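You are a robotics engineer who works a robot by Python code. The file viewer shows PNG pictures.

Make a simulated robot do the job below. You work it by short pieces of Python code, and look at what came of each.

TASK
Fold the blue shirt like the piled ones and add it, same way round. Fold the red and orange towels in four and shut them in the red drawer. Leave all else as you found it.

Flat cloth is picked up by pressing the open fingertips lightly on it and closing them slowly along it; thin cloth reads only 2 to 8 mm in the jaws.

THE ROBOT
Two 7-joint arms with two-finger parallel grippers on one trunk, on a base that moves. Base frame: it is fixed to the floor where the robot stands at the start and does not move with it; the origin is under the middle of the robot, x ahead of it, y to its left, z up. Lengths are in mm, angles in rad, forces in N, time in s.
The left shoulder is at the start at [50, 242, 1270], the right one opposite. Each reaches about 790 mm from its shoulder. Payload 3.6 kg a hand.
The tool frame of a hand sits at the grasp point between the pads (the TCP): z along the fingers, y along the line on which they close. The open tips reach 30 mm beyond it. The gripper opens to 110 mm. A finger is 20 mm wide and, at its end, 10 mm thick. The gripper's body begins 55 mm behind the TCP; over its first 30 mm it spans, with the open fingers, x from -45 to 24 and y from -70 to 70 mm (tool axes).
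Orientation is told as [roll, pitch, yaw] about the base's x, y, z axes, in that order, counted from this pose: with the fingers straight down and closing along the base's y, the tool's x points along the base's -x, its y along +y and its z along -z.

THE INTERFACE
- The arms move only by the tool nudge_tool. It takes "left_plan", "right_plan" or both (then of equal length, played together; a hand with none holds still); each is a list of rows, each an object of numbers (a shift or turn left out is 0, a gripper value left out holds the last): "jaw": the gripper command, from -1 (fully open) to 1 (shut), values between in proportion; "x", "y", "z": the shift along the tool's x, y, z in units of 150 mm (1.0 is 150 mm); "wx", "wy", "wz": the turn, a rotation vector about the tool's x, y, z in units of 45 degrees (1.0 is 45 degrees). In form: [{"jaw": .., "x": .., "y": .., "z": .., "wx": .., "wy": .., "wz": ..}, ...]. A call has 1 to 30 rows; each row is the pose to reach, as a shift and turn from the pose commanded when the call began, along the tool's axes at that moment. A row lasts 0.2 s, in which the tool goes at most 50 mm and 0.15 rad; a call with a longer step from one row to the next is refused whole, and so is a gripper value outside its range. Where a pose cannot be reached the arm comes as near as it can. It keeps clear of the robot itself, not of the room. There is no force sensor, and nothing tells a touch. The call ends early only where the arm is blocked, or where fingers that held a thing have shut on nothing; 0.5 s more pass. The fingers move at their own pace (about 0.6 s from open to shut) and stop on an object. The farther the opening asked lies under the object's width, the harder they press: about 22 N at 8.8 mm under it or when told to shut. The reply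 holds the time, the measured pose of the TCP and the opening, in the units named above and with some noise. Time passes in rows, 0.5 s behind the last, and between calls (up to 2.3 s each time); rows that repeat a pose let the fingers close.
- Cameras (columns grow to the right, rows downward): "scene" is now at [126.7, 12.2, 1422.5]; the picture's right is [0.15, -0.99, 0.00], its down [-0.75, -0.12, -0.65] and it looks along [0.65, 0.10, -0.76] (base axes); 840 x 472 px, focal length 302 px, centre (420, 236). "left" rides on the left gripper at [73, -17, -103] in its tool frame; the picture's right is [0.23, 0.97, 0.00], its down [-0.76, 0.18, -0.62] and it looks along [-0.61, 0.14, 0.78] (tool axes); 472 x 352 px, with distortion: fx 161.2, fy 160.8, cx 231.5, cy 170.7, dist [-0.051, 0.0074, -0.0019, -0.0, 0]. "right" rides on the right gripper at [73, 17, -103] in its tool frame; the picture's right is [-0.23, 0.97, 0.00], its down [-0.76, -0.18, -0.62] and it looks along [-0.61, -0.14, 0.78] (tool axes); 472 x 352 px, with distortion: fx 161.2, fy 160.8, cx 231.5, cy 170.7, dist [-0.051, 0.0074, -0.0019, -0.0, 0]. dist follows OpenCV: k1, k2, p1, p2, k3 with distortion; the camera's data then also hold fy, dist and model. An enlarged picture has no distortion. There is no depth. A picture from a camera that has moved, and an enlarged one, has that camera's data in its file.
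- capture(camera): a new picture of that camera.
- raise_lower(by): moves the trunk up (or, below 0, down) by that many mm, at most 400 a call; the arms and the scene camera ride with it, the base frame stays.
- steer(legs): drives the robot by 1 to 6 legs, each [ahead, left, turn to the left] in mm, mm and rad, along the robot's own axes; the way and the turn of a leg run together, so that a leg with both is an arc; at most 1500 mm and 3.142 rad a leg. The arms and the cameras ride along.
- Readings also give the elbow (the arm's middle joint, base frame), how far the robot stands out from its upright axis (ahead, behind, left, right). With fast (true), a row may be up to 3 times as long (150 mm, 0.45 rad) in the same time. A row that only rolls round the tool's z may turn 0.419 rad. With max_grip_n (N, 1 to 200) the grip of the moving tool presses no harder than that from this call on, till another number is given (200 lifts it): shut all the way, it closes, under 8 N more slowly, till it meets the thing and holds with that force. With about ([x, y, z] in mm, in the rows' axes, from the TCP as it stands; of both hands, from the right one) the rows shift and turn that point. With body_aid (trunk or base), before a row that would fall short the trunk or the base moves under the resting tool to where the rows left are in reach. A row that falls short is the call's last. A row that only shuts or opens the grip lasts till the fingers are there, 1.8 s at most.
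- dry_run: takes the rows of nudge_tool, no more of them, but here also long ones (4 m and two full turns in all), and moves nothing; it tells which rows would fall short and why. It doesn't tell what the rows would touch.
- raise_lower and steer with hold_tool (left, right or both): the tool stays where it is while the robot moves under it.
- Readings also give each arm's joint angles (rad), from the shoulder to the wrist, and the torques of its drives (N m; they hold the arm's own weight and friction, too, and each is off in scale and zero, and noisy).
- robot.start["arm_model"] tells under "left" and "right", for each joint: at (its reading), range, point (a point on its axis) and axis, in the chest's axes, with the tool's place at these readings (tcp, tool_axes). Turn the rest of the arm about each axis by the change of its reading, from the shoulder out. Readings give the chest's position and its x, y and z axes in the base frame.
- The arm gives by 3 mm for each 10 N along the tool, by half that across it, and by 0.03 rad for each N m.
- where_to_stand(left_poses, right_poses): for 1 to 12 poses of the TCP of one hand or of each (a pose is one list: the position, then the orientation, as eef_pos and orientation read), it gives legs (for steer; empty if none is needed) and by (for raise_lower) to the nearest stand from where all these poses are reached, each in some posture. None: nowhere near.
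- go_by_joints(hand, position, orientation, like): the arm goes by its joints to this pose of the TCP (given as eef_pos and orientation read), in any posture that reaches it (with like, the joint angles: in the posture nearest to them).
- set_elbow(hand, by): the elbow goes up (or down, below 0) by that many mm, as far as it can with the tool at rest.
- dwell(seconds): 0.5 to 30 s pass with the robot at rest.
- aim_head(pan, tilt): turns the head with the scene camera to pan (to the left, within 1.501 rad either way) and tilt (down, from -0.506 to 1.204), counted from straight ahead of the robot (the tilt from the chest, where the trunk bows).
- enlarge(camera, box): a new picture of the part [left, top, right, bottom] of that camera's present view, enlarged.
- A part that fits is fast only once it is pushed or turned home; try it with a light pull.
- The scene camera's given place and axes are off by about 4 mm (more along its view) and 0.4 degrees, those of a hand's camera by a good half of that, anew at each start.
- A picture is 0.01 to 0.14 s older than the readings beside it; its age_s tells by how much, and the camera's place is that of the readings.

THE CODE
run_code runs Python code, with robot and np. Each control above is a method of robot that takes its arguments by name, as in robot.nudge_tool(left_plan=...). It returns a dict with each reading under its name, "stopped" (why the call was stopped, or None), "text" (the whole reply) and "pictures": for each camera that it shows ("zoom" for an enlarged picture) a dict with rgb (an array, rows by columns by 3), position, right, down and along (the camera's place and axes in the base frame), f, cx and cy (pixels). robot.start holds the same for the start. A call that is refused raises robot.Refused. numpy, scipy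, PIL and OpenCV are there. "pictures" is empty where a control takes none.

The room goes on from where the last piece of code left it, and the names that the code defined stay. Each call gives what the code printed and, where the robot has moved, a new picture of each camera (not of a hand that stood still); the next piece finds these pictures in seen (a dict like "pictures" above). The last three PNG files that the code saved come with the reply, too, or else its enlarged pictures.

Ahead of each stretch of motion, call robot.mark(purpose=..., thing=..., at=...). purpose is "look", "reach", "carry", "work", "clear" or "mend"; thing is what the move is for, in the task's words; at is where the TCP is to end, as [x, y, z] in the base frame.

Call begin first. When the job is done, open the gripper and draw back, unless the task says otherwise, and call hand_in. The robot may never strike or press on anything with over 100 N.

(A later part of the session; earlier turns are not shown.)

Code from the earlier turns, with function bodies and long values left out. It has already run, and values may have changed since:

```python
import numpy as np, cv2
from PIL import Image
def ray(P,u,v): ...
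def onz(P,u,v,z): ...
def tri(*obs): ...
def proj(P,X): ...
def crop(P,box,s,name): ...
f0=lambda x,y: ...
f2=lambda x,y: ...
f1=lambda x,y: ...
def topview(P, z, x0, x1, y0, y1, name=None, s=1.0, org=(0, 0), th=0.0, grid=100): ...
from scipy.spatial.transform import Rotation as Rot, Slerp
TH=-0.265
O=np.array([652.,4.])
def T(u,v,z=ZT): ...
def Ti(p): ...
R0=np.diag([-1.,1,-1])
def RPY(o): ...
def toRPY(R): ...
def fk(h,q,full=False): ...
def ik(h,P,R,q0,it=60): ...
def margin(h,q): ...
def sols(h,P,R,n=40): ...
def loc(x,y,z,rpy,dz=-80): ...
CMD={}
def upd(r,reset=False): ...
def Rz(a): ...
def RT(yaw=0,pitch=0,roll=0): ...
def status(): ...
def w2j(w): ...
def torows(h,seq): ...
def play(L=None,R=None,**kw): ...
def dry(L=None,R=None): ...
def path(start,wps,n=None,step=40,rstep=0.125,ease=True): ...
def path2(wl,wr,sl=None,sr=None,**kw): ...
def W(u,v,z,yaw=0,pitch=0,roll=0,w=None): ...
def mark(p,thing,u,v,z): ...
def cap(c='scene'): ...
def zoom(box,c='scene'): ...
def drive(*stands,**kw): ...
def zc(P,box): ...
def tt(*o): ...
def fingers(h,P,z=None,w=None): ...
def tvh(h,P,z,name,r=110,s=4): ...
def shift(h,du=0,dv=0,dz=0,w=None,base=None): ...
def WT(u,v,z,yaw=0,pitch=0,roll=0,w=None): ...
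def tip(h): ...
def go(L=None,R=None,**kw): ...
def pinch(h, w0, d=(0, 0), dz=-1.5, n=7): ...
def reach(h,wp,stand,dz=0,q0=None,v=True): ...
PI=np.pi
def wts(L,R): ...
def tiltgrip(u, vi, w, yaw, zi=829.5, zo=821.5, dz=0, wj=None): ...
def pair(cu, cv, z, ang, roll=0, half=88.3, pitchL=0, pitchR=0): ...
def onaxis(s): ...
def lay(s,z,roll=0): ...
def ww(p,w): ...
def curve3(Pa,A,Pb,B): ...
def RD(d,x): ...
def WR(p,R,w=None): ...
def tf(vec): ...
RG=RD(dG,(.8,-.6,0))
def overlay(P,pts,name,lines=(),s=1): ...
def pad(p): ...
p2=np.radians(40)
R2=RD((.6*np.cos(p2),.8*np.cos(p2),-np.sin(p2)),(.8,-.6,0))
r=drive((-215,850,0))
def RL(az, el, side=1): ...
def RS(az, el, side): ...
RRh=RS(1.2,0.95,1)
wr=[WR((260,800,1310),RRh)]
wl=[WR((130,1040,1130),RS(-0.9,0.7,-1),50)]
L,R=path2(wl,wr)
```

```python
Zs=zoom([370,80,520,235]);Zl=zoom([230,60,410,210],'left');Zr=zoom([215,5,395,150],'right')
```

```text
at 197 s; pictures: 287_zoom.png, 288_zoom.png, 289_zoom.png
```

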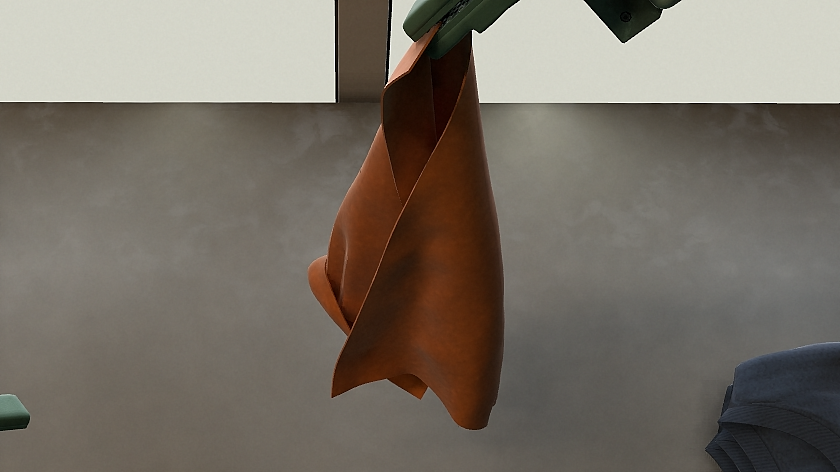

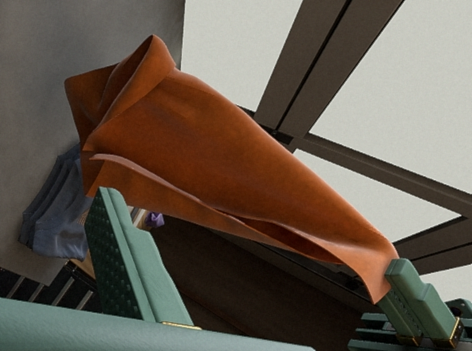

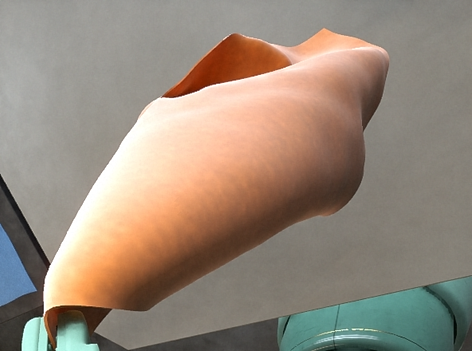

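```python
print('side',tt((Zs,332,398),(Zl,90,158)))
print('bottom',tt((Zs,421,400),(Zl,65,81)),tt((Zs,421,400),(Zr,324,29)))
print('left lobe',tt((Zs,320,258),(Zl,153,35)),tt((Zl,153,35),(Zr,233,34)))
print('edge',curve3(Zs,[(338,362),(355,325),(380,260),(402,208),(440,140)],Zl,[(90,158),(112,157),(150,175),(200,203),(240,220),(300,245),(345,268)]))
print(tip('right'))
# epipolar line of the side corner in the left picture
o,d=ray(Zs,332,398);overlay(Zl,{int(Ti(o+d*t)[2]):Ti(o+d*t) for t in range(560,820,30)},'t0.png',s=2)
```

```text
side (array([ 216. ,  847.8, 1053.7]), [2.6, 2.6])
bottom (array([307.4, 770.6, 919.4]), [11.4, 11.4]) (array([324.5, 759.4, 865.5]), [6.3, 6.3])
left lobe (array([ 350.7,  857.6, 1040.4]), [1.5, 1.5]) (array([ 367.6,  798.9, 1009.3]), [20.9, 20.9])
edge [([231.0, 843.0, 1073.0], 0.0), ([236.0, 832.0, 1110.0], 0.1), ([239.0, 817.0, 1172.0], 0.0), ([246.0, 805.0, 1209.0], 0.1), ([256.0, 786.0, 1252.0], 0.2)]
[ 260.27444061  799.65606405 1310.00128475]
at 197 s; pictures: t0.png
```

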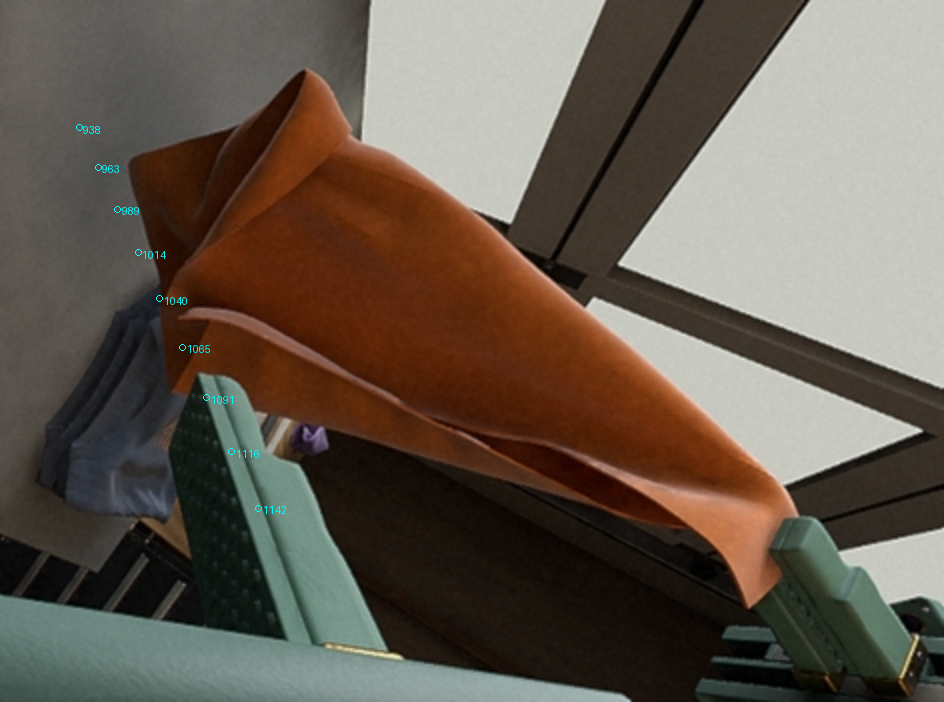

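```python
print('e2',curve3(Zs,[(350,390),(370,382),(388,379)],Zl,[(90,158),(103,160),(97,178),(88,195)]))
mark('reach','orange towel',228,858,1080)
el=np.radians(22);RLg=RL(-PI/2,el,-1);dL=tf(RLg[:,2])
gK=np.array([227,830,1066.])
L=path(CMD['left'],[WR(gK-dL*120+[-15,0,0],RLg,44),WR(gK-dL*65,RLg)])
dry(L+[WR(gK,RLg)],None)
go(L,None)
Zs=zoom([350,130,500,235]);Zl=zoom([130,20,350,184],'left')
```

```text
e2 [([222.0, 835.0, 1049.0], 0.0), ([229.0, 820.0, 1049.0], 0.0), ([234.0, 807.0, 1046.0], 0.0)]
dry: every row is in reach
t 200.5 robot uv [-216.  843.] hd -0.005 chest z 1482.5 stopped None
  left uvz [ 227.2  917.2 1101.3] err [ 0.2 -0.9 -0.3] w 43.6 q [ 0.74  0.59 -1.2   1.25  2.57 -1.02 -1.43] tq [11.99, 3.56, 4.58, 4.03]
  right uvz [ 253.7  782.8 1334.5] err [ 0.1 -1.   0.1] w 2.0 q [ 1.09  0.51 -0.9   1.82  1.82 -1.72 -1.15] tq [18.42, 1.4, 4.31, 1.71]
at 200 s; pictures: scene, left, 293_zoom.png, 294_zoom.png
```

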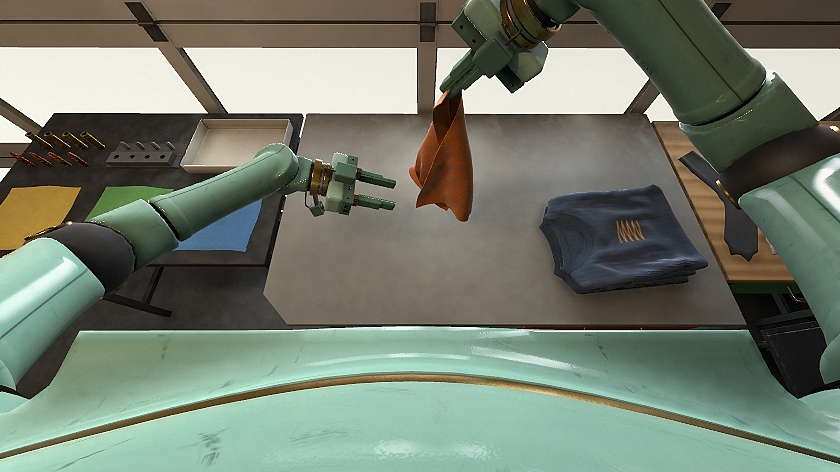

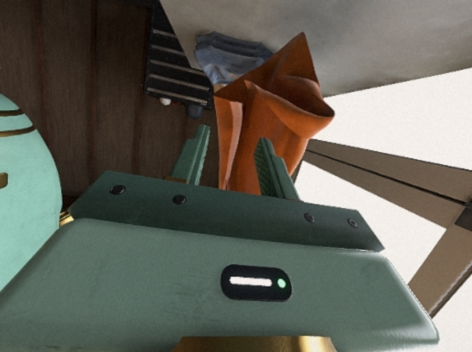

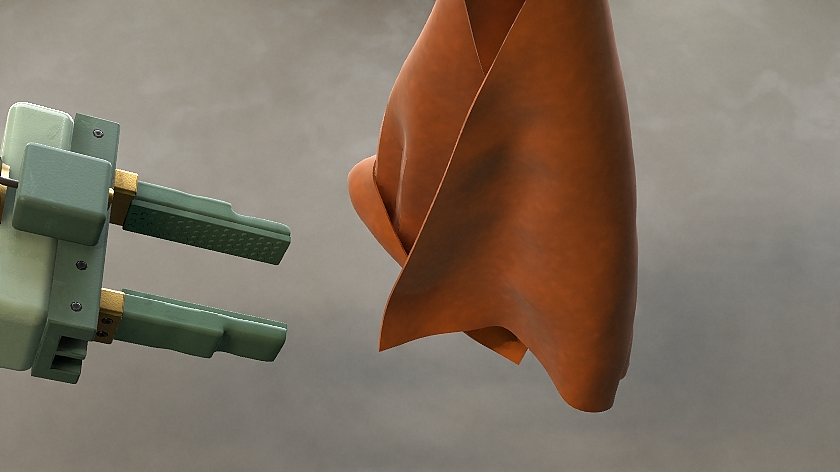

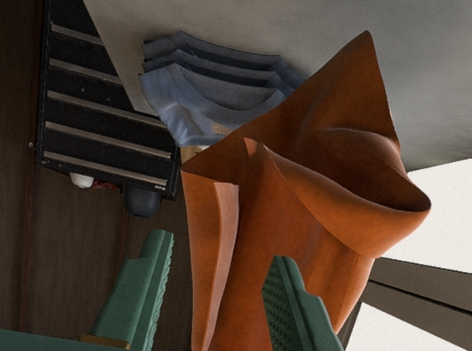

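```python
K,e=tt((Zs,379,351),(Zl,215,184));print(K,e)
print('e1',curve3(Zs,[(386,305),(404,265),(430,205)],Zl,[(215,184),(219,230),(215,290),(206,345)]))
print('e2',curve3(Zs,[(410,341),(440,334)],Zl,[(215,184),(237,186),(238,188)]))
print('bottom',tt((Zs,519,365),(Zl,367,32)))
xL=tf(RLg[:,0]);yL=tf(RLg[:,1]);print(xL,yL)
def fing(c,R,w):
    x,y,z=[tf(R[:,i]) for i in range(3)];c=np.array(c,float)
    return [[c+s*y*w/2+10*x-40*z,c+s*y*w/2+10*x,c+s*y*w/2-10*x,c+s*y*w/2-10*x-40*z] for s in(-1,1)]
gK=np.array([222,826,1062.])
overlay(Zl,{'K':K},'t0.png',fing(gK,RLg,36),2);overlay(Zs,{'K':K},'t1.png',fing(gK,RLg,2))
```

```text
[ 220.9  848.3 1050.2] [0.6, 0.6]
e1 [([229.0, 845.0, 1079.0], 0.1), ([234.0, 836.0, 1105.0], 0.1), ([237.0, 825.0, 1144.0], 0.0)]
e2 [([230.0, 833.0, 1047.0], 0.0), ([235.0, 818.0, 1044.0], 0.0)]
bottom (array([305.4, 765. , 913.5]), [6.3, 6.3])
[-1.28897794e-17  3.74606593e-01 -9.27183855e-01] [1.00000000e+00 4.29466614e-17 0.00000000e+00]
at 200 s; pictures: t0.png, t1.png
```

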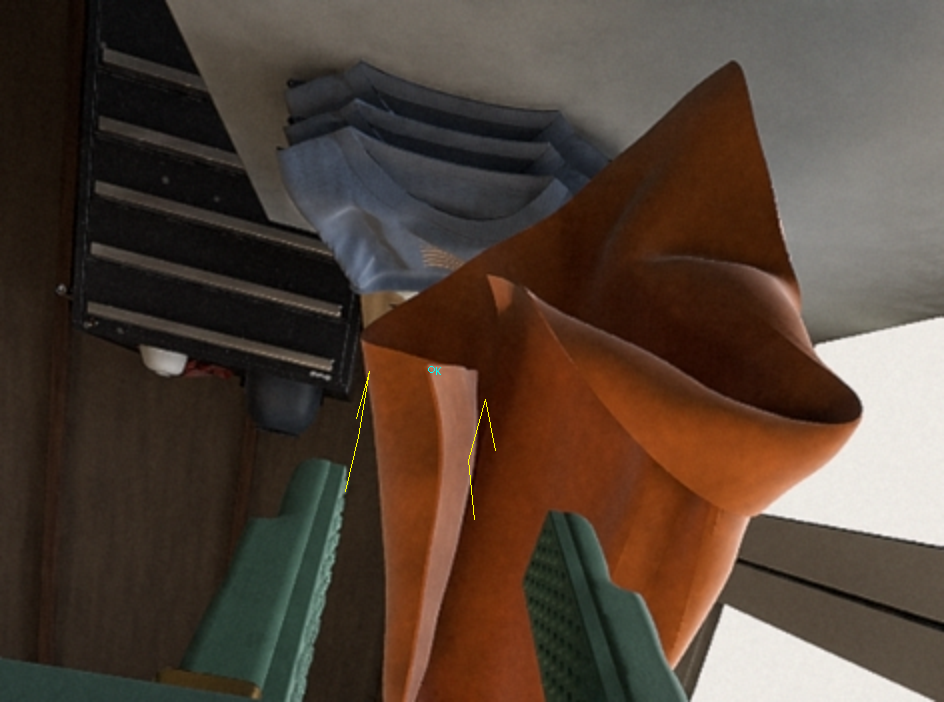

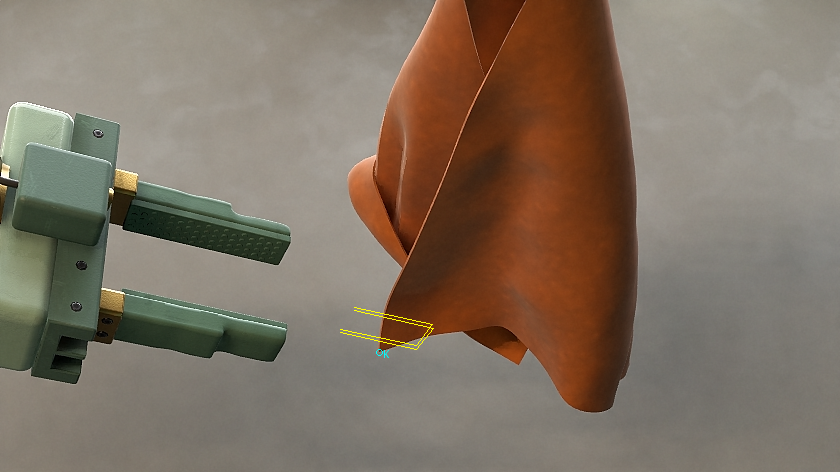

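```python
gK=np.array([229,828,1059.])
L=[WR(gK-dL*42,RLg,34),WR(gK-dL*20,RLg),WR(gK-dL*5,RLg),WR(gK,RLg),WR(gK,RLg,0)]
go(L,None)
Zs=zoom([350,130,500,235]);Zl=zoom([130,20,350,184],'left')
```

```text
t 202.0 robot uv [-216.  843.] hd -0.005 chest z 1483.4 stopped None
  left uvz [ 229.8  855.  1070. ] err [ 0.8 -0.8 -0.2] w 2.0 q [ 0.69  0.38 -1.14  1.08  2.45 -1.   -1.44] tq [12.76, 1.07, 4.34, 5.0]
  right uvz [ 253.8  782.5 1334.7] err [ 0.1 -1.2  0.3] w 2.0 q [ 1.09  0.51 -0.9   1.82  1.82 -1.72 -1.16] tq [18.38, 1.06, 4.32, 1.96]
at 202 s; pictures: scene, left, 298_zoom.png, 299_zoom.png
```

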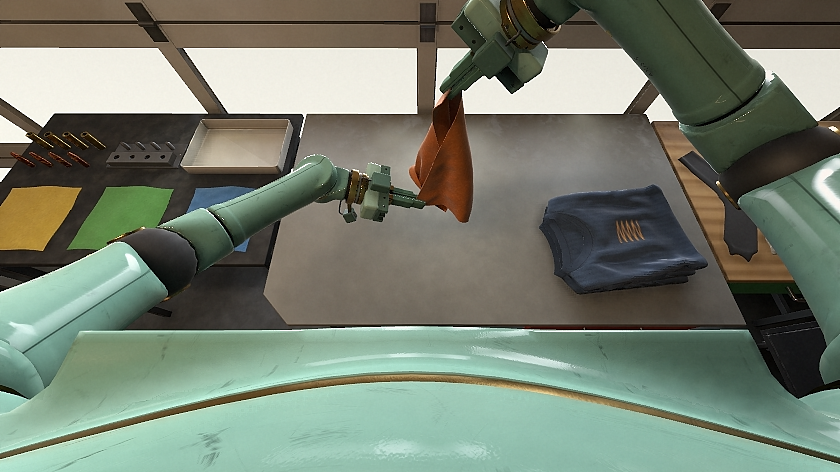

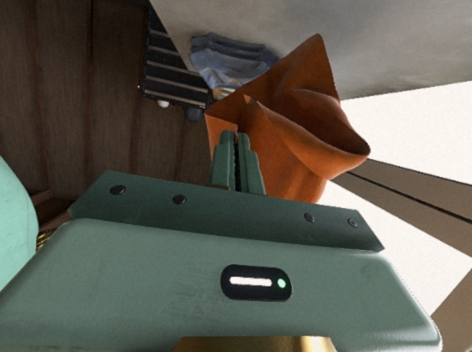

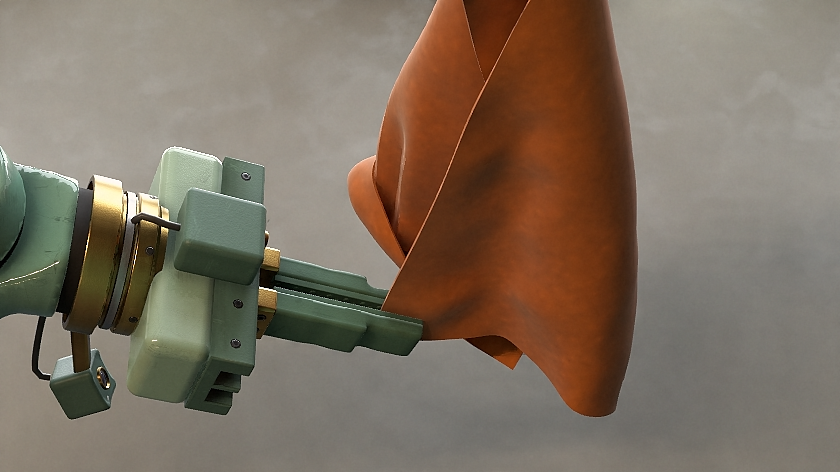

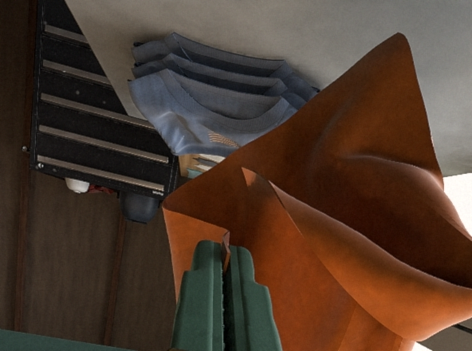

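```python
mark('work','orange towel',230,850,1215)
wl=[];wr=[]
n=6
for i in range(1,n+1):
    t=i/n;ph=np.radians(7+83*t)      # angle of the held edge from the vertical
    D=250-8*t
    c=np.array([244,814,1185.])*(1-t)+np.array([230,850,1190.])*t
    e=np.array([-15*(1-t)/125,np.sin(ph),-np.cos(ph)]);e/=np.linalg.norm(e)
    wl.append(WR(c+e*D/2,RL(-PI/2,np.radians(22+67.9*t),-1)))
    yaw=np.radians(159-224*t);tl=(PI/2-0.95)*max(0,1-t*2)
    # lean toward the left fades out
    Rr=Rz(TH)@Rot.from_rotvec(tl*np.array([np.sin(1.2),-np.cos(1.2),0])).as_matrix()@Rz(yaw)@R0
    wr.append(WR(c-e*D/2,Rr))
print(tf(wr[0][1][:,2]),tf(CMD['right'][1][:,2]))
L,R=path2(wl,wr);print(len(L))
dry(L[:len(L)//2],R[:len(L)//2])
h=len(L)//2
go(L[:h],R[:h])
```

```text
[ 0.14572228  0.3748198  -0.91557367] [ 0.21077738  0.54215138 -0.8134155 ]
34
dry: every row is in reach
t 206.8 robot uv [-216.  843.] hd -0.005 chest z 1482.2 stopped None
  left uvz [ 230.1  941.  1131.6] err [ 0.4 -0.6 -0.5] w 2.0 q [ 1.16  0.68 -1.58  1.58  1.94 -1.   -0.57] tq [13.68, 1.84, 6.48, 2.2]
  right uvz [ 244.4  739.5 1300.1] err [-0.  -0.8  0.7] w 2.0 q [ 1.57  0.45 -1.54  1.61  2.2  -1.94  0.95] tq [19.48, 0.76, 4.8, -0.22]
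at 207 s; pictures: scene, right, left
```

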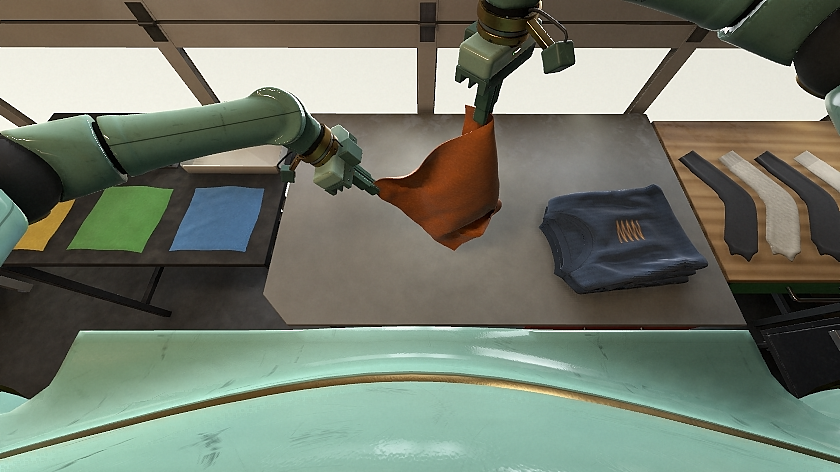

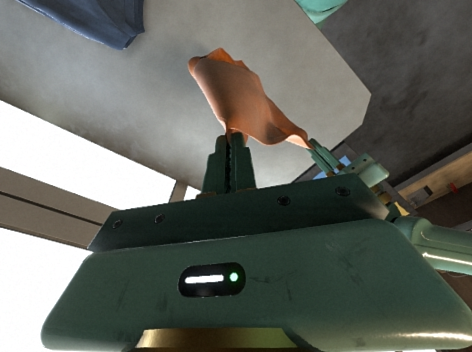

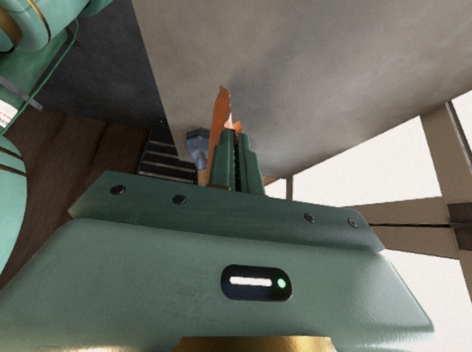

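```python
go(L[h:],R[h:])
Zs=zoom([300,110,540,290])
```

```text
t 211.4 robot uv [-216.  843.] hd -0.005 chest z 1486.2 stopped None
  left uvz [ 230.1  970.2 1220.2] err [ 0.1 -0.8  0.2] w 2.0 q [ 1.61  0.52 -1.85  1.69  2.02 -1.55  0.05] tq [15.26, 0.3, 6.24, 0.13]
  right uvz [ 229.4  729.  1221.4] err [-0.6  0.   1.4] w 2.0 q [ 1.64  0.46 -1.88  1.66  2.05 -1.52  2.76] tq [19.63, 0.44, 4.84, -1.11]
at 212 s; pictures: scene, right, left, 307_zoom.png
```

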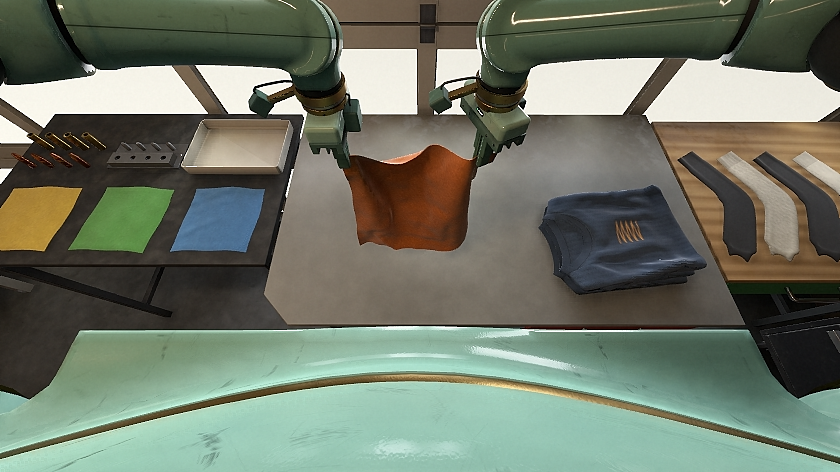

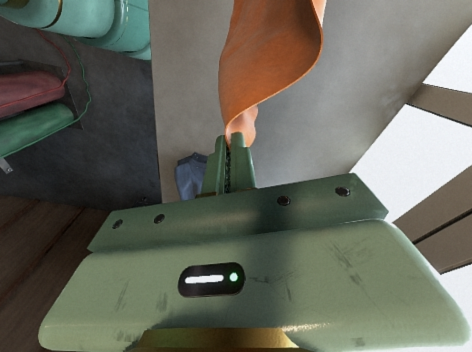

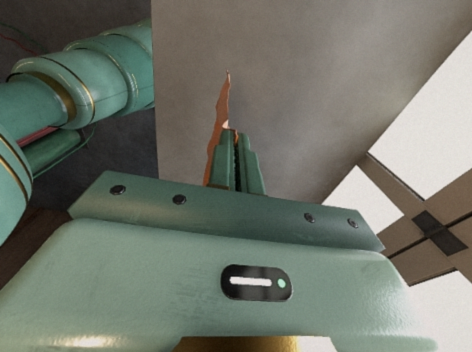

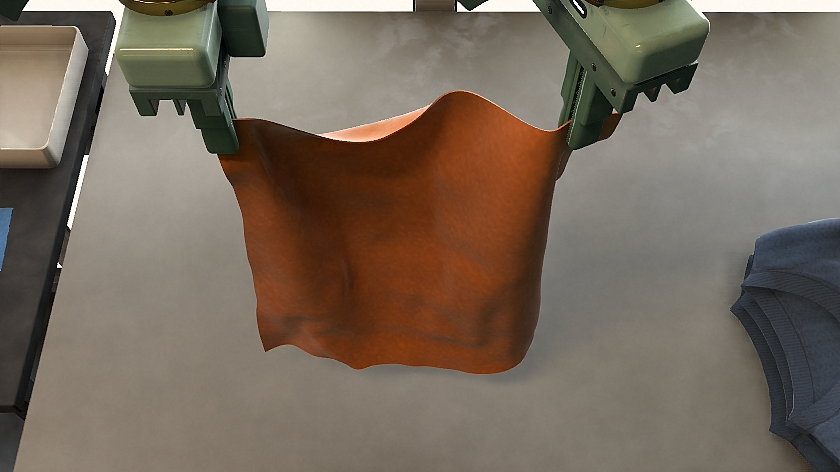

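```python
HR=seen['right']
E=curve3(Zs,[(548,130),(520,121),(490,103),(462,91)],HR,[(226,135),(228,124),(243,110),(290,85),(312,66),(323,42),(323,20),(318,0)])
print(E)
pts=[tip('right')]+[np.array(e[0]) for e in E]+[Ti(onz(Zs,*p,1198)) for p in[(430,105),(400,130),(360,142),(300,133),(250,119)]]+[tip('left')+[0,0,12]]
print(np.round(pts));print(sum(np.linalg.norm(np.diff(np.array(pts),axis=0),axis=1)))
```

```text
[([222.0, 754.0, 1211.0], 0.0), ([235.0, 771.0, 1205.0], 0.1), ([260.0, 789.0, 1195.0], 0.1), ([270.0, 809.0, 1197.0], 0.1)]
[[ 229.  729. 1191.]
 [ 222.  754. 1211.]
 [ 235.  771. 1205.]
 [ 260.  789. 1195.]
 [ 270.  809. 1197.]
 [ 256.  832. 1198.]
 [ 234.  853. 1198.]
 [ 223.  880. 1198.]
 [ 231.  921. 1198.]
 [ 244.  957. 1198.]
 [ 230.  970. 1202.]]
295.56407071939054
at 212 s; pictures: none, as the robot has not moved
```

```python
L=[shift('left',dv=d) for d in(8,15)];R=[shift('right',dv=-d) for d in(8,15)]
go(L,R)
Zs=zoom([300,110,540,290])
```

```text
t 214.3 robot uv [-216.  843.] hd -0.005 chest z 1486.2 stopped None
  left uvz [ 229.9  985.6 1219.9] err [-0.1 -0.4 -0.1] w 2.0 q [ 1.61  0.57 -1.85  1.71  2.01 -1.55  0.02] tq [15.15, 0.97, 6.47, 0.12]
  right uvz [ 229.8  713.7 1220.9] err [-0.2 -0.3  0.9] w 2.0 q [ 1.64  0.5  -1.89  1.68  2.04 -1.52  2.74] tq [18.84, 0.54, 4.86, -1.34]
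at 215 s; pictures: scene, right, left, 311_zoom.png
```

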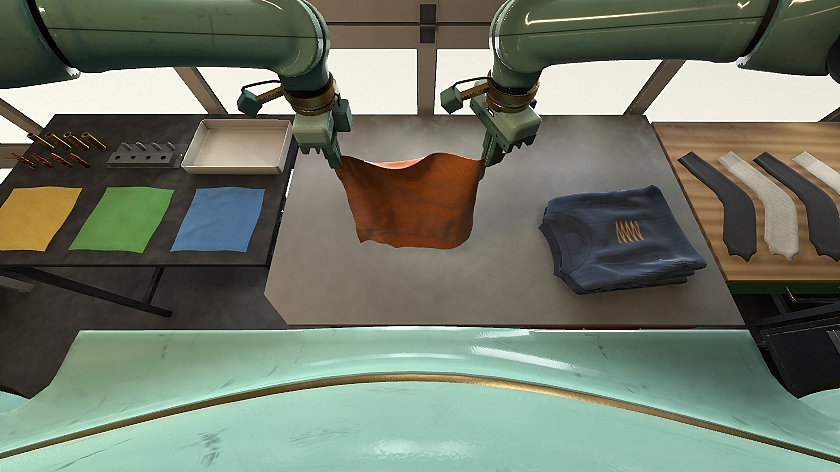

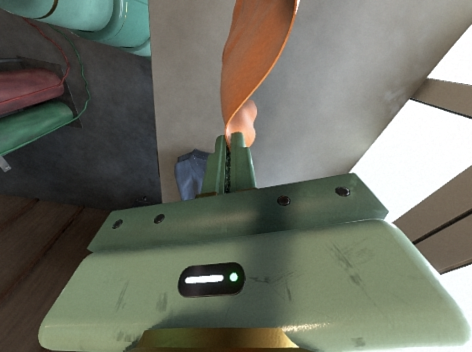

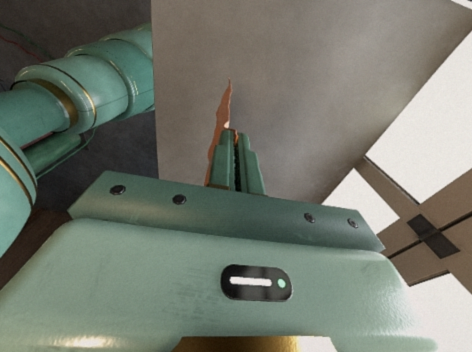

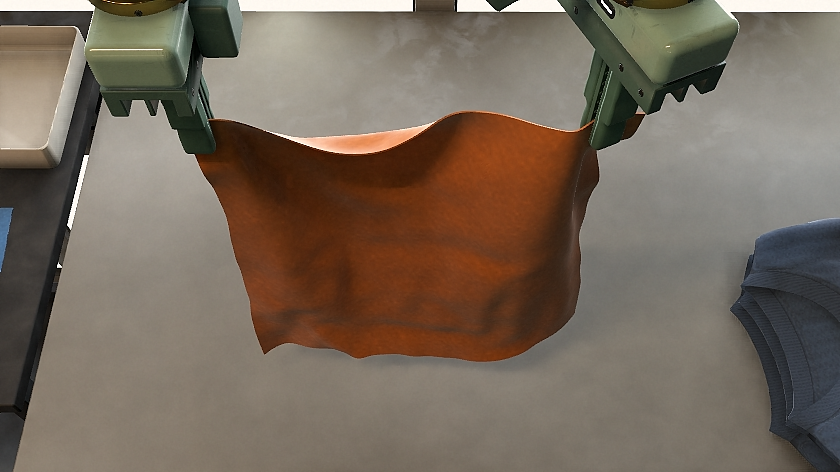

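```python
o,d=ray(Zs,264,354);q0,q1=Ti(o),Ti(o+d);t=(228-q0[0])/(q1[0]-q0[0]);print('bottom corner',(q0+t*(q1-q0)).round())
r=robot.raise_lower(by=-170,hold_tool='both');upd(r,True);status()
RYL=RT(-PI/2);RYR=RT(np.radians(-65))
def tw(u,z,half=141,vc=850,p=0): return WT(u,vc+half,z,-PI/2,p),WT(u,vc-half,z,np.radians(-65),p)
wp=[tw(330,1165),tw(372,1125),tw(340,1080),tw(200,950),tw(90,870),tw(52,846)]
L,R=path2([w[0] for w in wp],[w[1] for w in wp],step=34)
go(L,R)
Zs=zoom([280,150,560,330])
```

```text
bottom corner [ 228. 1007.  850.]
t 219.2 robot uv [-216.  843.] hd -0.005 chest z 1314.2 stopped None
  left uvz [ 230.2  985.8 1220.4] err [0. 0. 0.] w 2.0 q [ 2.04  0.6  -1.8   1.77  2.48 -1.84  0.13] tq [14.01, 0.29, 6.17, -1.62]
  right uvz [ 229.3  713.9 1221.4] err [0. 0. 0.] w 2.0 q [ 2.05  0.53 -1.81  1.74  2.49 -1.81  2.84] tq [17.1, 0.05, 4.6, -2.85]
DRY: right hand would fall short: row 15, 16, 17, 18, 19 (row 15: joint 7 at its end (1 is at the shoulder); short by 6.0 mm and 0.0 rad; another posture of the arm reaches the last pose; with body_aid the robot looks for a place from which the rows are in reach)
Traceback (most recent call last):
  File "code88", line 8, in <module>
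    go(L,R)
    ~~^^^^^
  File "code32", line 9, in go
    print('DRY:',r['text']);raise RuntimeError('not in reach; nothing moved')
                            ^^^^^^^^^^^^^^^^^^^^^^^^^^^^^^^^^^^^^^^^^^^^^^^^^
RuntimeError: not in reach; nothing moved
at 219 s; pictures: scene
```

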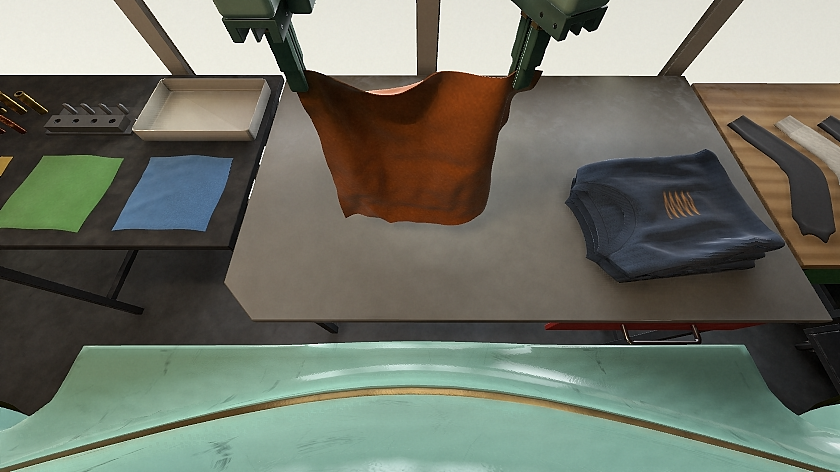

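```python
Z2=zoom([280,60,560,240])
print(tt((Zs,264,354),(seen['scene'],346,217.5)))
print(tt((Zs,360,358),(seen['scene'],388,222)))
HL=cap('left');print(tt((seen['scene'],346,217.5),(HL,229,80)))
Image.fromarray(HL['rgb']).save('t0.png');Image.fromarray(Z2['rgb']).save('t1.png')
```

```text
(array([191. , 987.7, 930.5]), [2.0, 2.0])
(array([191. , 901. , 916.1]), [3.2, 3.2])
(array([220.1, 994.9, 887.7]), [4.2, 4.2])
at 219 s; pictures: t0.png, t1.png
```

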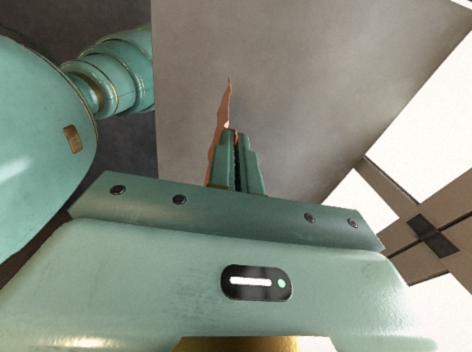

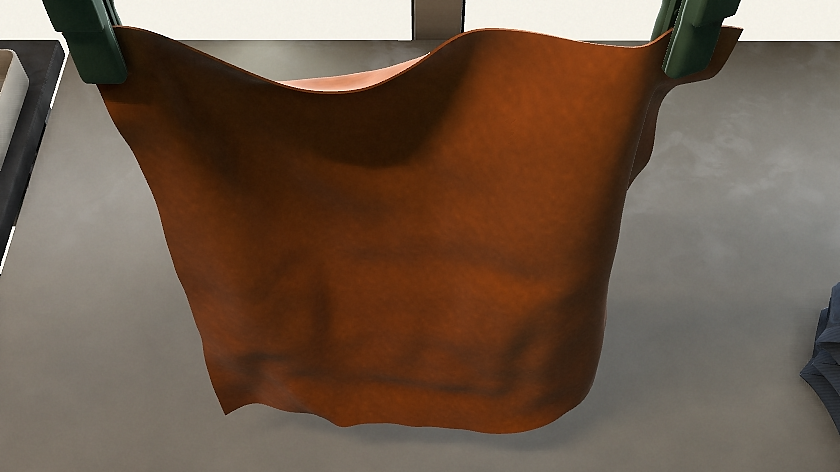

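```python
def tw(u,z,half=143,vc=850,p=0,yr=-65): return WT(u,vc+half,z,-PI/2,p),WT(u,vc-half,z,np.radians(yr),p)
wp=[tw(330,1170),tw(378,1135),tw(345,1085),tw(205,955,yr=-60),tw(95,872,yr=-50),tw(55,846,yr=-45)]
L,R=path2([w[0] for w in wp],[w[1] for w in wp],step=34)
go(L,R)
Zs=zoom([280,150,560,330])
```

```text
t 224.5 robot uv [-216.  843.] hd -0.005 chest z 1313.3 stopped None
  left uvz [ 54.9 992.1 875.8] err [-0.1 -0.9 -0.2] w 2.0 q [ 1.23  0.65 -2.07  2.11  1.25 -1.37  0.52] tq [9.83, 1.47, 4.25, 3.78]
  right uvz [ 56.  707.9 874.5] err [ 1.   0.9 -1.5] w 2.0 q [ 1.25  0.57 -2.08  2.08  1.27 -1.37  2.92] tq [12.98, 0.15, 3.47, 2.39]
at 225 s; pictures: scene, right, left, 320_zoom.png
```

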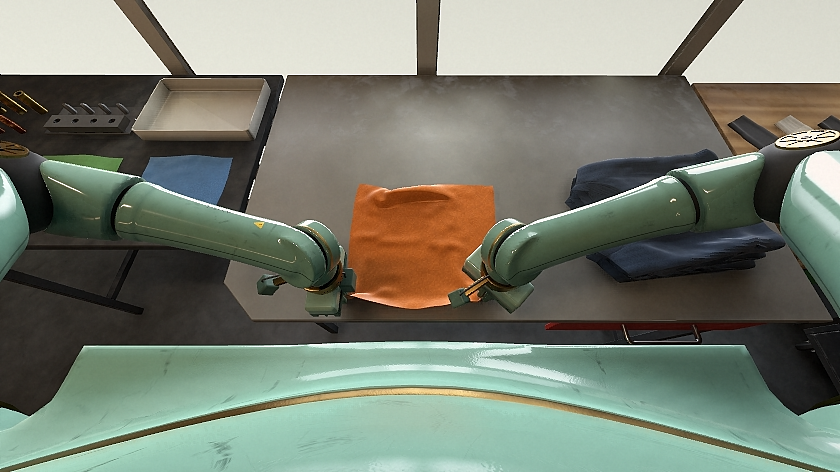

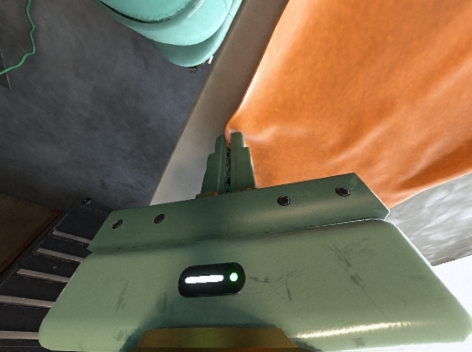

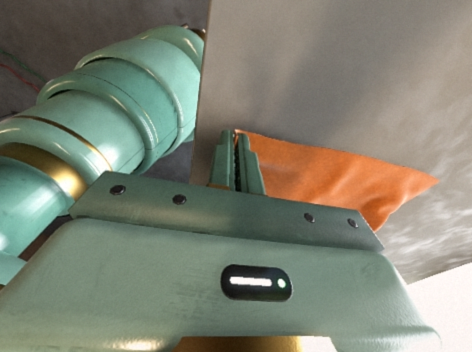

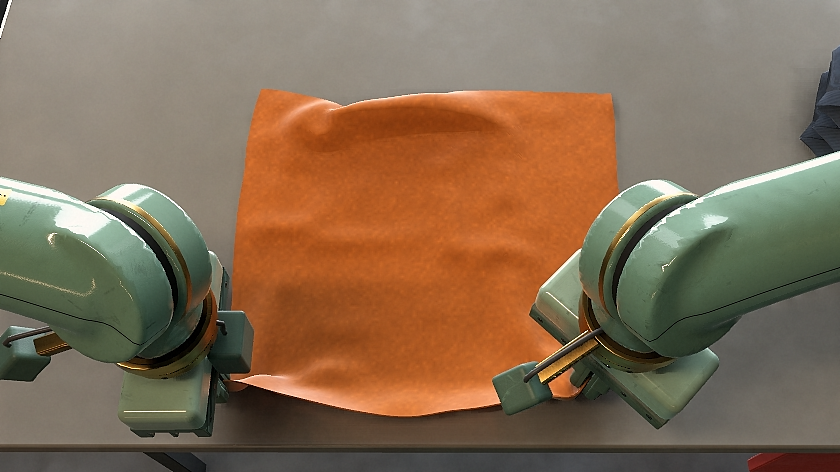

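```python
topview(Zs,825,0,420,640,1060,'t0.png',s=2,org=O,th=TH,grid=50)
HL=seen['left'];print(Ti(onz(HL,439,181,824)).round(),tt((HL,439,181),(Zs,262,89)),Ti(onz(Zs,611,94,824)).round())
```

```text
[355. 992. 824.] (array([353.2, 992. , 824.6]), [0.5, 0.5]) [347. 655. 824.]
at 225 s; pictures: t0.png
```

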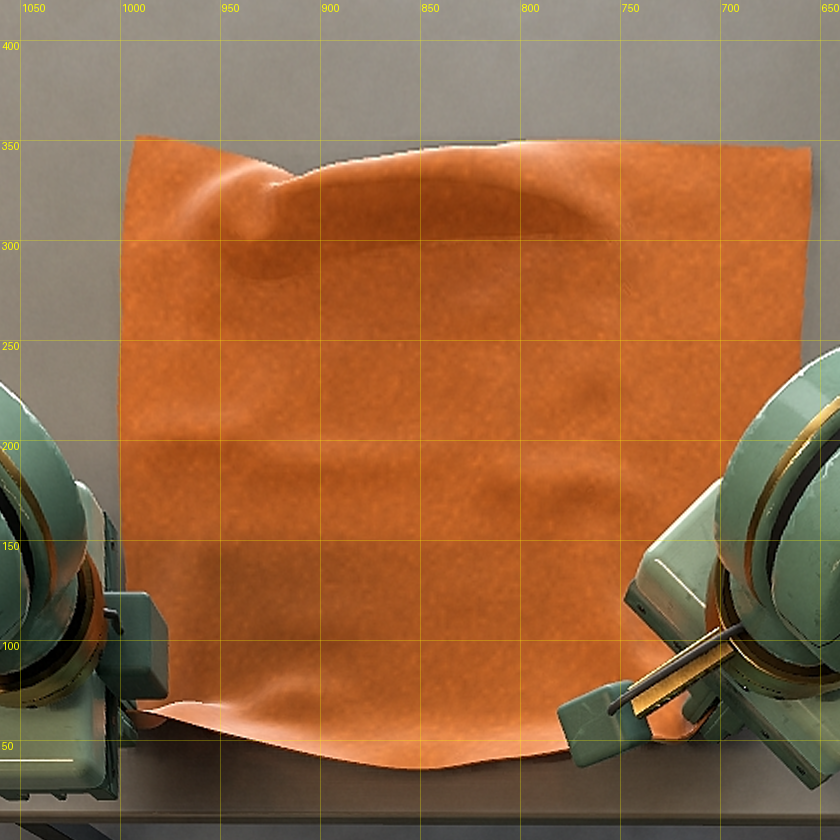

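```python
mark('work','orange towel',332,844,866)
def tw2(uL,uR,z,vL,vR,yr,p=0): return WT(uL,vL,z,-PI/2,p),WT(uR,vR,z,np.radians(yr),p)
wp=[tw2(100,102,910,993,705,-52),tw2(190,192,955,992,702,-65),tw2(270,272,920,991,699,-78),tw2(318,321,866,990,697,-85),tw2(332,335,838,990,697,-88,.03)]
L,R=path2([w[0] for w in wp],[w[1] for w in wp],step=30)
go(L,R)
Zs=zoom([280,130,560,310]);a=zoom([130,40,330,190],'left');b=zoom([130,40,330,190],'right')
```

```text
t 227.8 robot uv [-216.  843.] hd -0.005 chest z 1313.3 stopped None
  left uvz [333.  989.3 867.3] err [ 0.1 -0.7 -0.7] w 2.0 q [ 1.23  0.2  -1.75  0.75  1.87 -1.34 -0.59] tq [16.52, -0.06, 3.66, -0.01]
  right uvz [337.5 697.9 867.1] err [ 1.6  0.9 -0.9] w 2.0 q [ 1.24  0.15 -1.78  0.68  1.91 -1.33  2.48] tq [22.28, 0.52, 2.49, -0.18]
at 228 s; pictures: scene, right, left, 324_zoom.png, 325_zoom.png, 326_zoom.png
```

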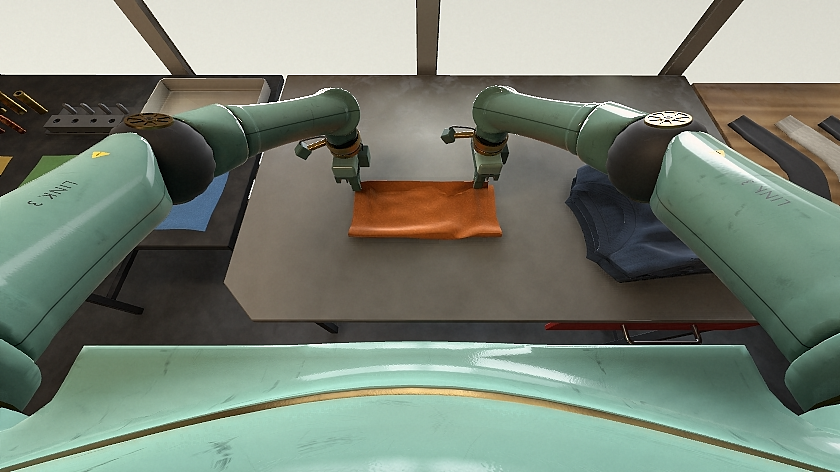

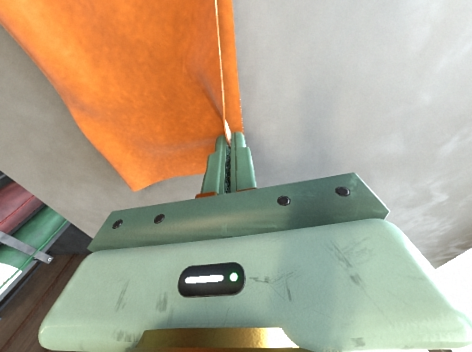

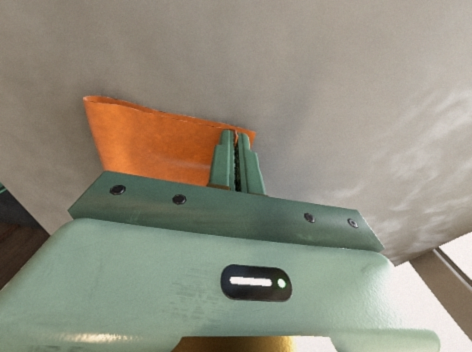

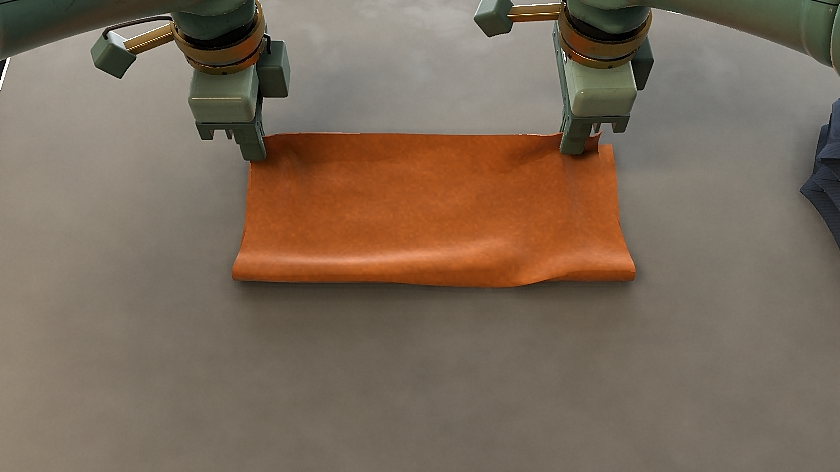

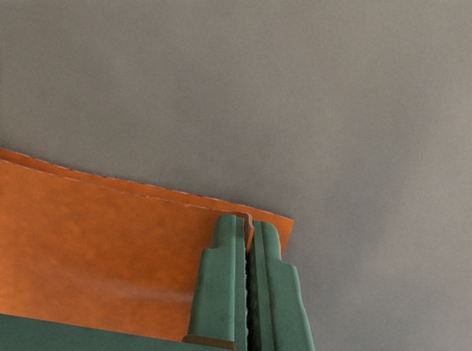

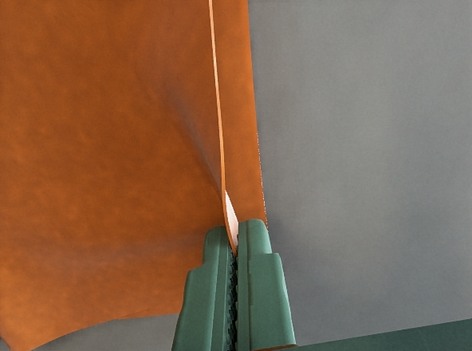

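```python
mark('clear','orange towel',330,844,930)
def w_(p,w): return [(a,b,w) for a,b,_ in p]
wp=[tw2(333,336,835,988,692,-88,.03),w_(tw2(341,344,836,988,692,-88,0),20),w_(tw2(354,356,839,988,692,-88,-.06),26),tw2(364,365,850,988,692,-88,-.12),tw2(360,360,880,992,688,-85,-.1),tw2(335,335,910,1000,680,-78,-.04)]
go([w[0] for w in wp],[w[1] for w in wp])
Zs=zoom([300,140,560,286])
topview(Zs,828,130,420,620,1040,'t0.png',s=2,org=O,th=TH,grid=50)
```

```text
t 229.7 robot uv [-216.  843.] hd -0.005 chest z 1312.8 stopped None
  left uvz [333.5 999.8 939.4] err [-0.3 -0.2 -0.6] w 26.2 q [ 1.41  0.38 -1.83  1.14  1.87 -1.36 -0.38] tq [15.78, -0.01, 5.75, -0.15]
  right uvz [334.7 679.9 939.4] err [ 0.9 -0.1 -0.6] w 26.2 q [ 1.42  0.37 -1.83  1.12  1.88 -1.35  2.54] tq [20.89, 0.17, 4.11, -1.39]
at 230 s; pictures: scene, right, left, t0.png
```

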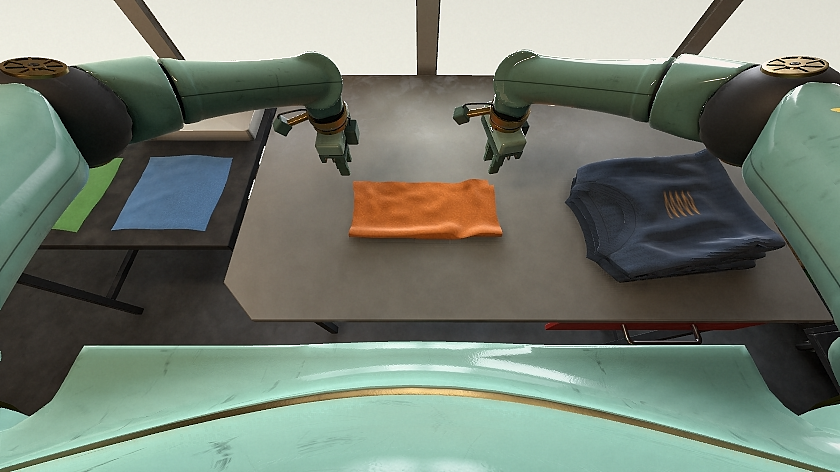

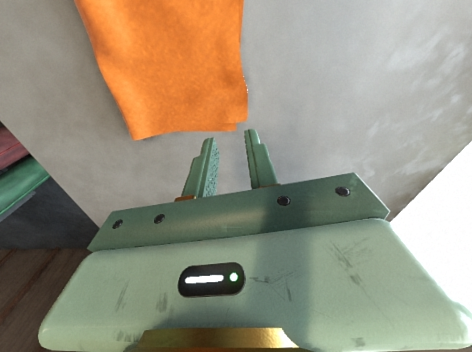

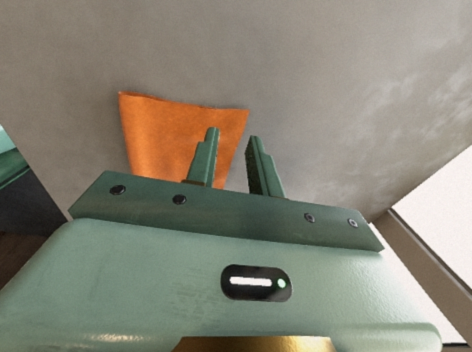

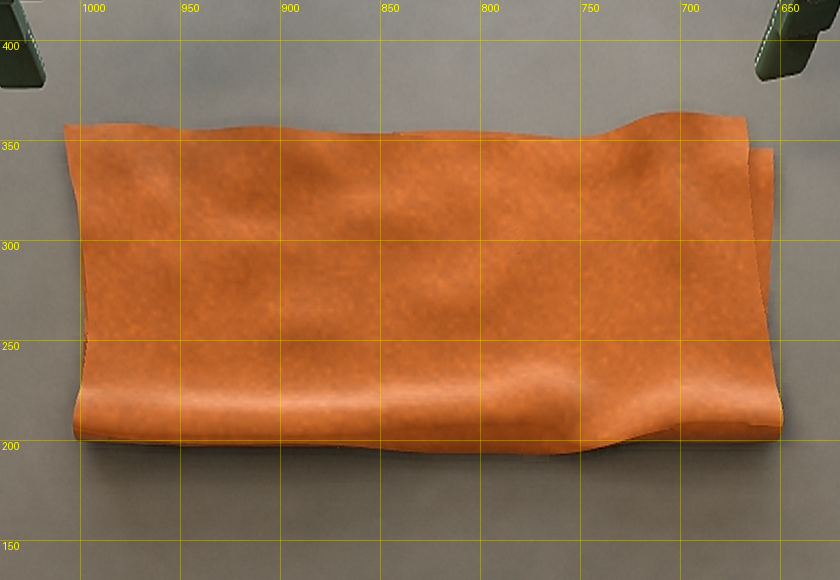

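```python
mark('reach','orange towel',283,990,856)
r=drive((-190,675,0))
L,R=path2([WT(310,930,900,-.8,w=44),WT(283,991,850,0)],[WT(290,430,965,-.6),WT(170,330,990,0.3)])
go(L,R)
tvh('left',cap('left'),826,'t0.png',s=3)
```

```text
legs [[26.33, -167.5, 0.0]]
t 231.5 robot uv [-187.  674.] hd 0.004 chest z 1312.8 stopped None
  left uvz [360.4 833.6 939.1] err [0. 0. 0.] w 26.2 q [ 1.41  0.38 -1.82  1.13  1.87 -1.36 -0.38] tq [16.61, 1.07, 5.19, -0.37]
  right uvz [363.6 514.  938.3] err [0. 0. 0.] w 26.2 q [ 1.41  0.36 -1.83  1.12  1.88 -1.35  2.54] tq [21.62, -0.65, 4.1, -0.72]
t 235.0 robot uv [-187.  674.] hd 0.004 chest z 1312.6 stopped None
  left uvz [282.7 991.7 879.7] err [-0.3  0.7 -0.3] w 44.2 q [ 1.37  0.78 -1.99  1.38  1.78 -1.12  0.98] tq [13.92, 2.56, 4.88, 0.81]
  right uvz [ 169.6  331.2 1020.7] err [-0.4  1.2  0.7] w 26.2 q [ 1.47  1.29 -1.74  2.12  1.82 -1.57  1.03] tq [11.43, 2.55, 4.35, 0.88]
at 235 s; pictures: scene, right, left, t0.png
```

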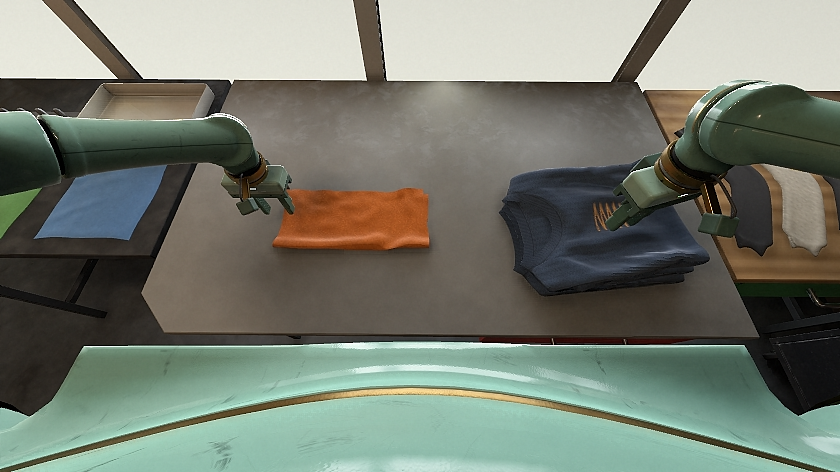

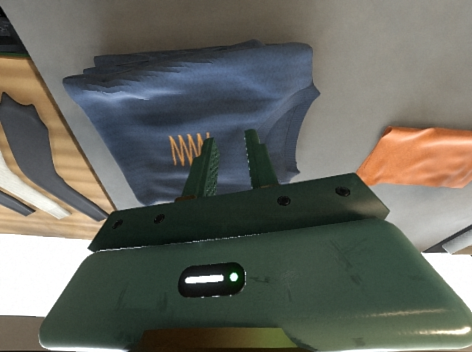

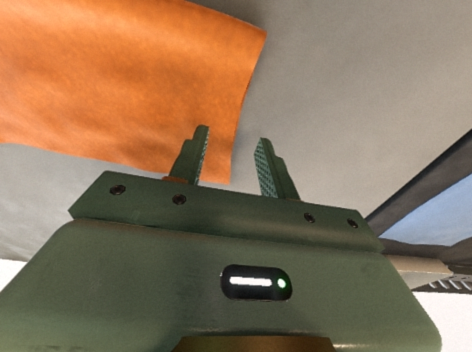

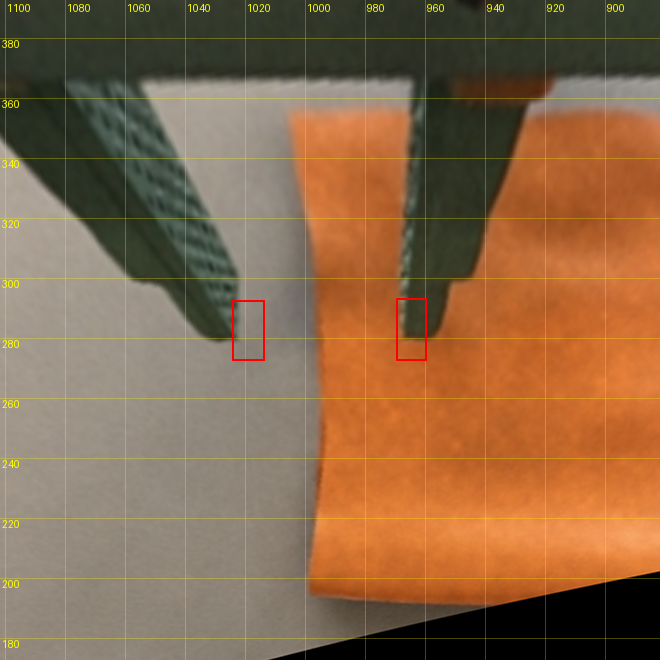

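```python
def gt(pin,out,w,yaw,zi,zo,dz=0,wj=None):
    out=np.array(out,float);out/=np.linalg.norm(out);t=np.arcsin((zi-zo)/(w+10));hd=np.sqrt((w+10)**2-(zi-zo)**2)/2
    c=np.array(pin)+out*hd
    ax=np.cross([0,0,1.],np.r_[out,0])      # positive turn tips the outer finger down
    R=Rz(TH)@Rot.from_rotvec(ax*t).as_matrix()@Rz(yaw)@R0
    return (T(c[0],c[1],(zi+zo)/2+dz)-30*R[:,2],R,w if wj is None else wj)
pin=(283,962)
L=path(CMD['left'],[gt(pin,(0,1),44,0,823.2,821)],n=3)
go(L,None);print([Ti(F.mean(0)).round(1) for F in fingers('left',None)])
```

```text
t 235.9 robot uv [-187.  674.] hd 0.004 chest z 1312.6 stopped None
  left uvz [282.7 990.7 852.7] err [-0.3  0.5  0.6] w 44.0 q [ 1.3   0.74 -1.96  1.29  1.8  -1.05  0.88] tq [12.64, 2.06, 4.85, 0.4]
  right uvz [ 169.3  331.3 1021. ] err [-0.7  1.3  1. ] w 26.2 q [ 1.47  1.29 -1.74  2.12  1.83 -1.57  1.03] tq [10.37, 1.68, 4.33, 0.19]
[array([282.6, 962.7, 823.7]), array([ 282.6, 1016.6,  821.7])]
at 236 s; pictures: scene, left
```

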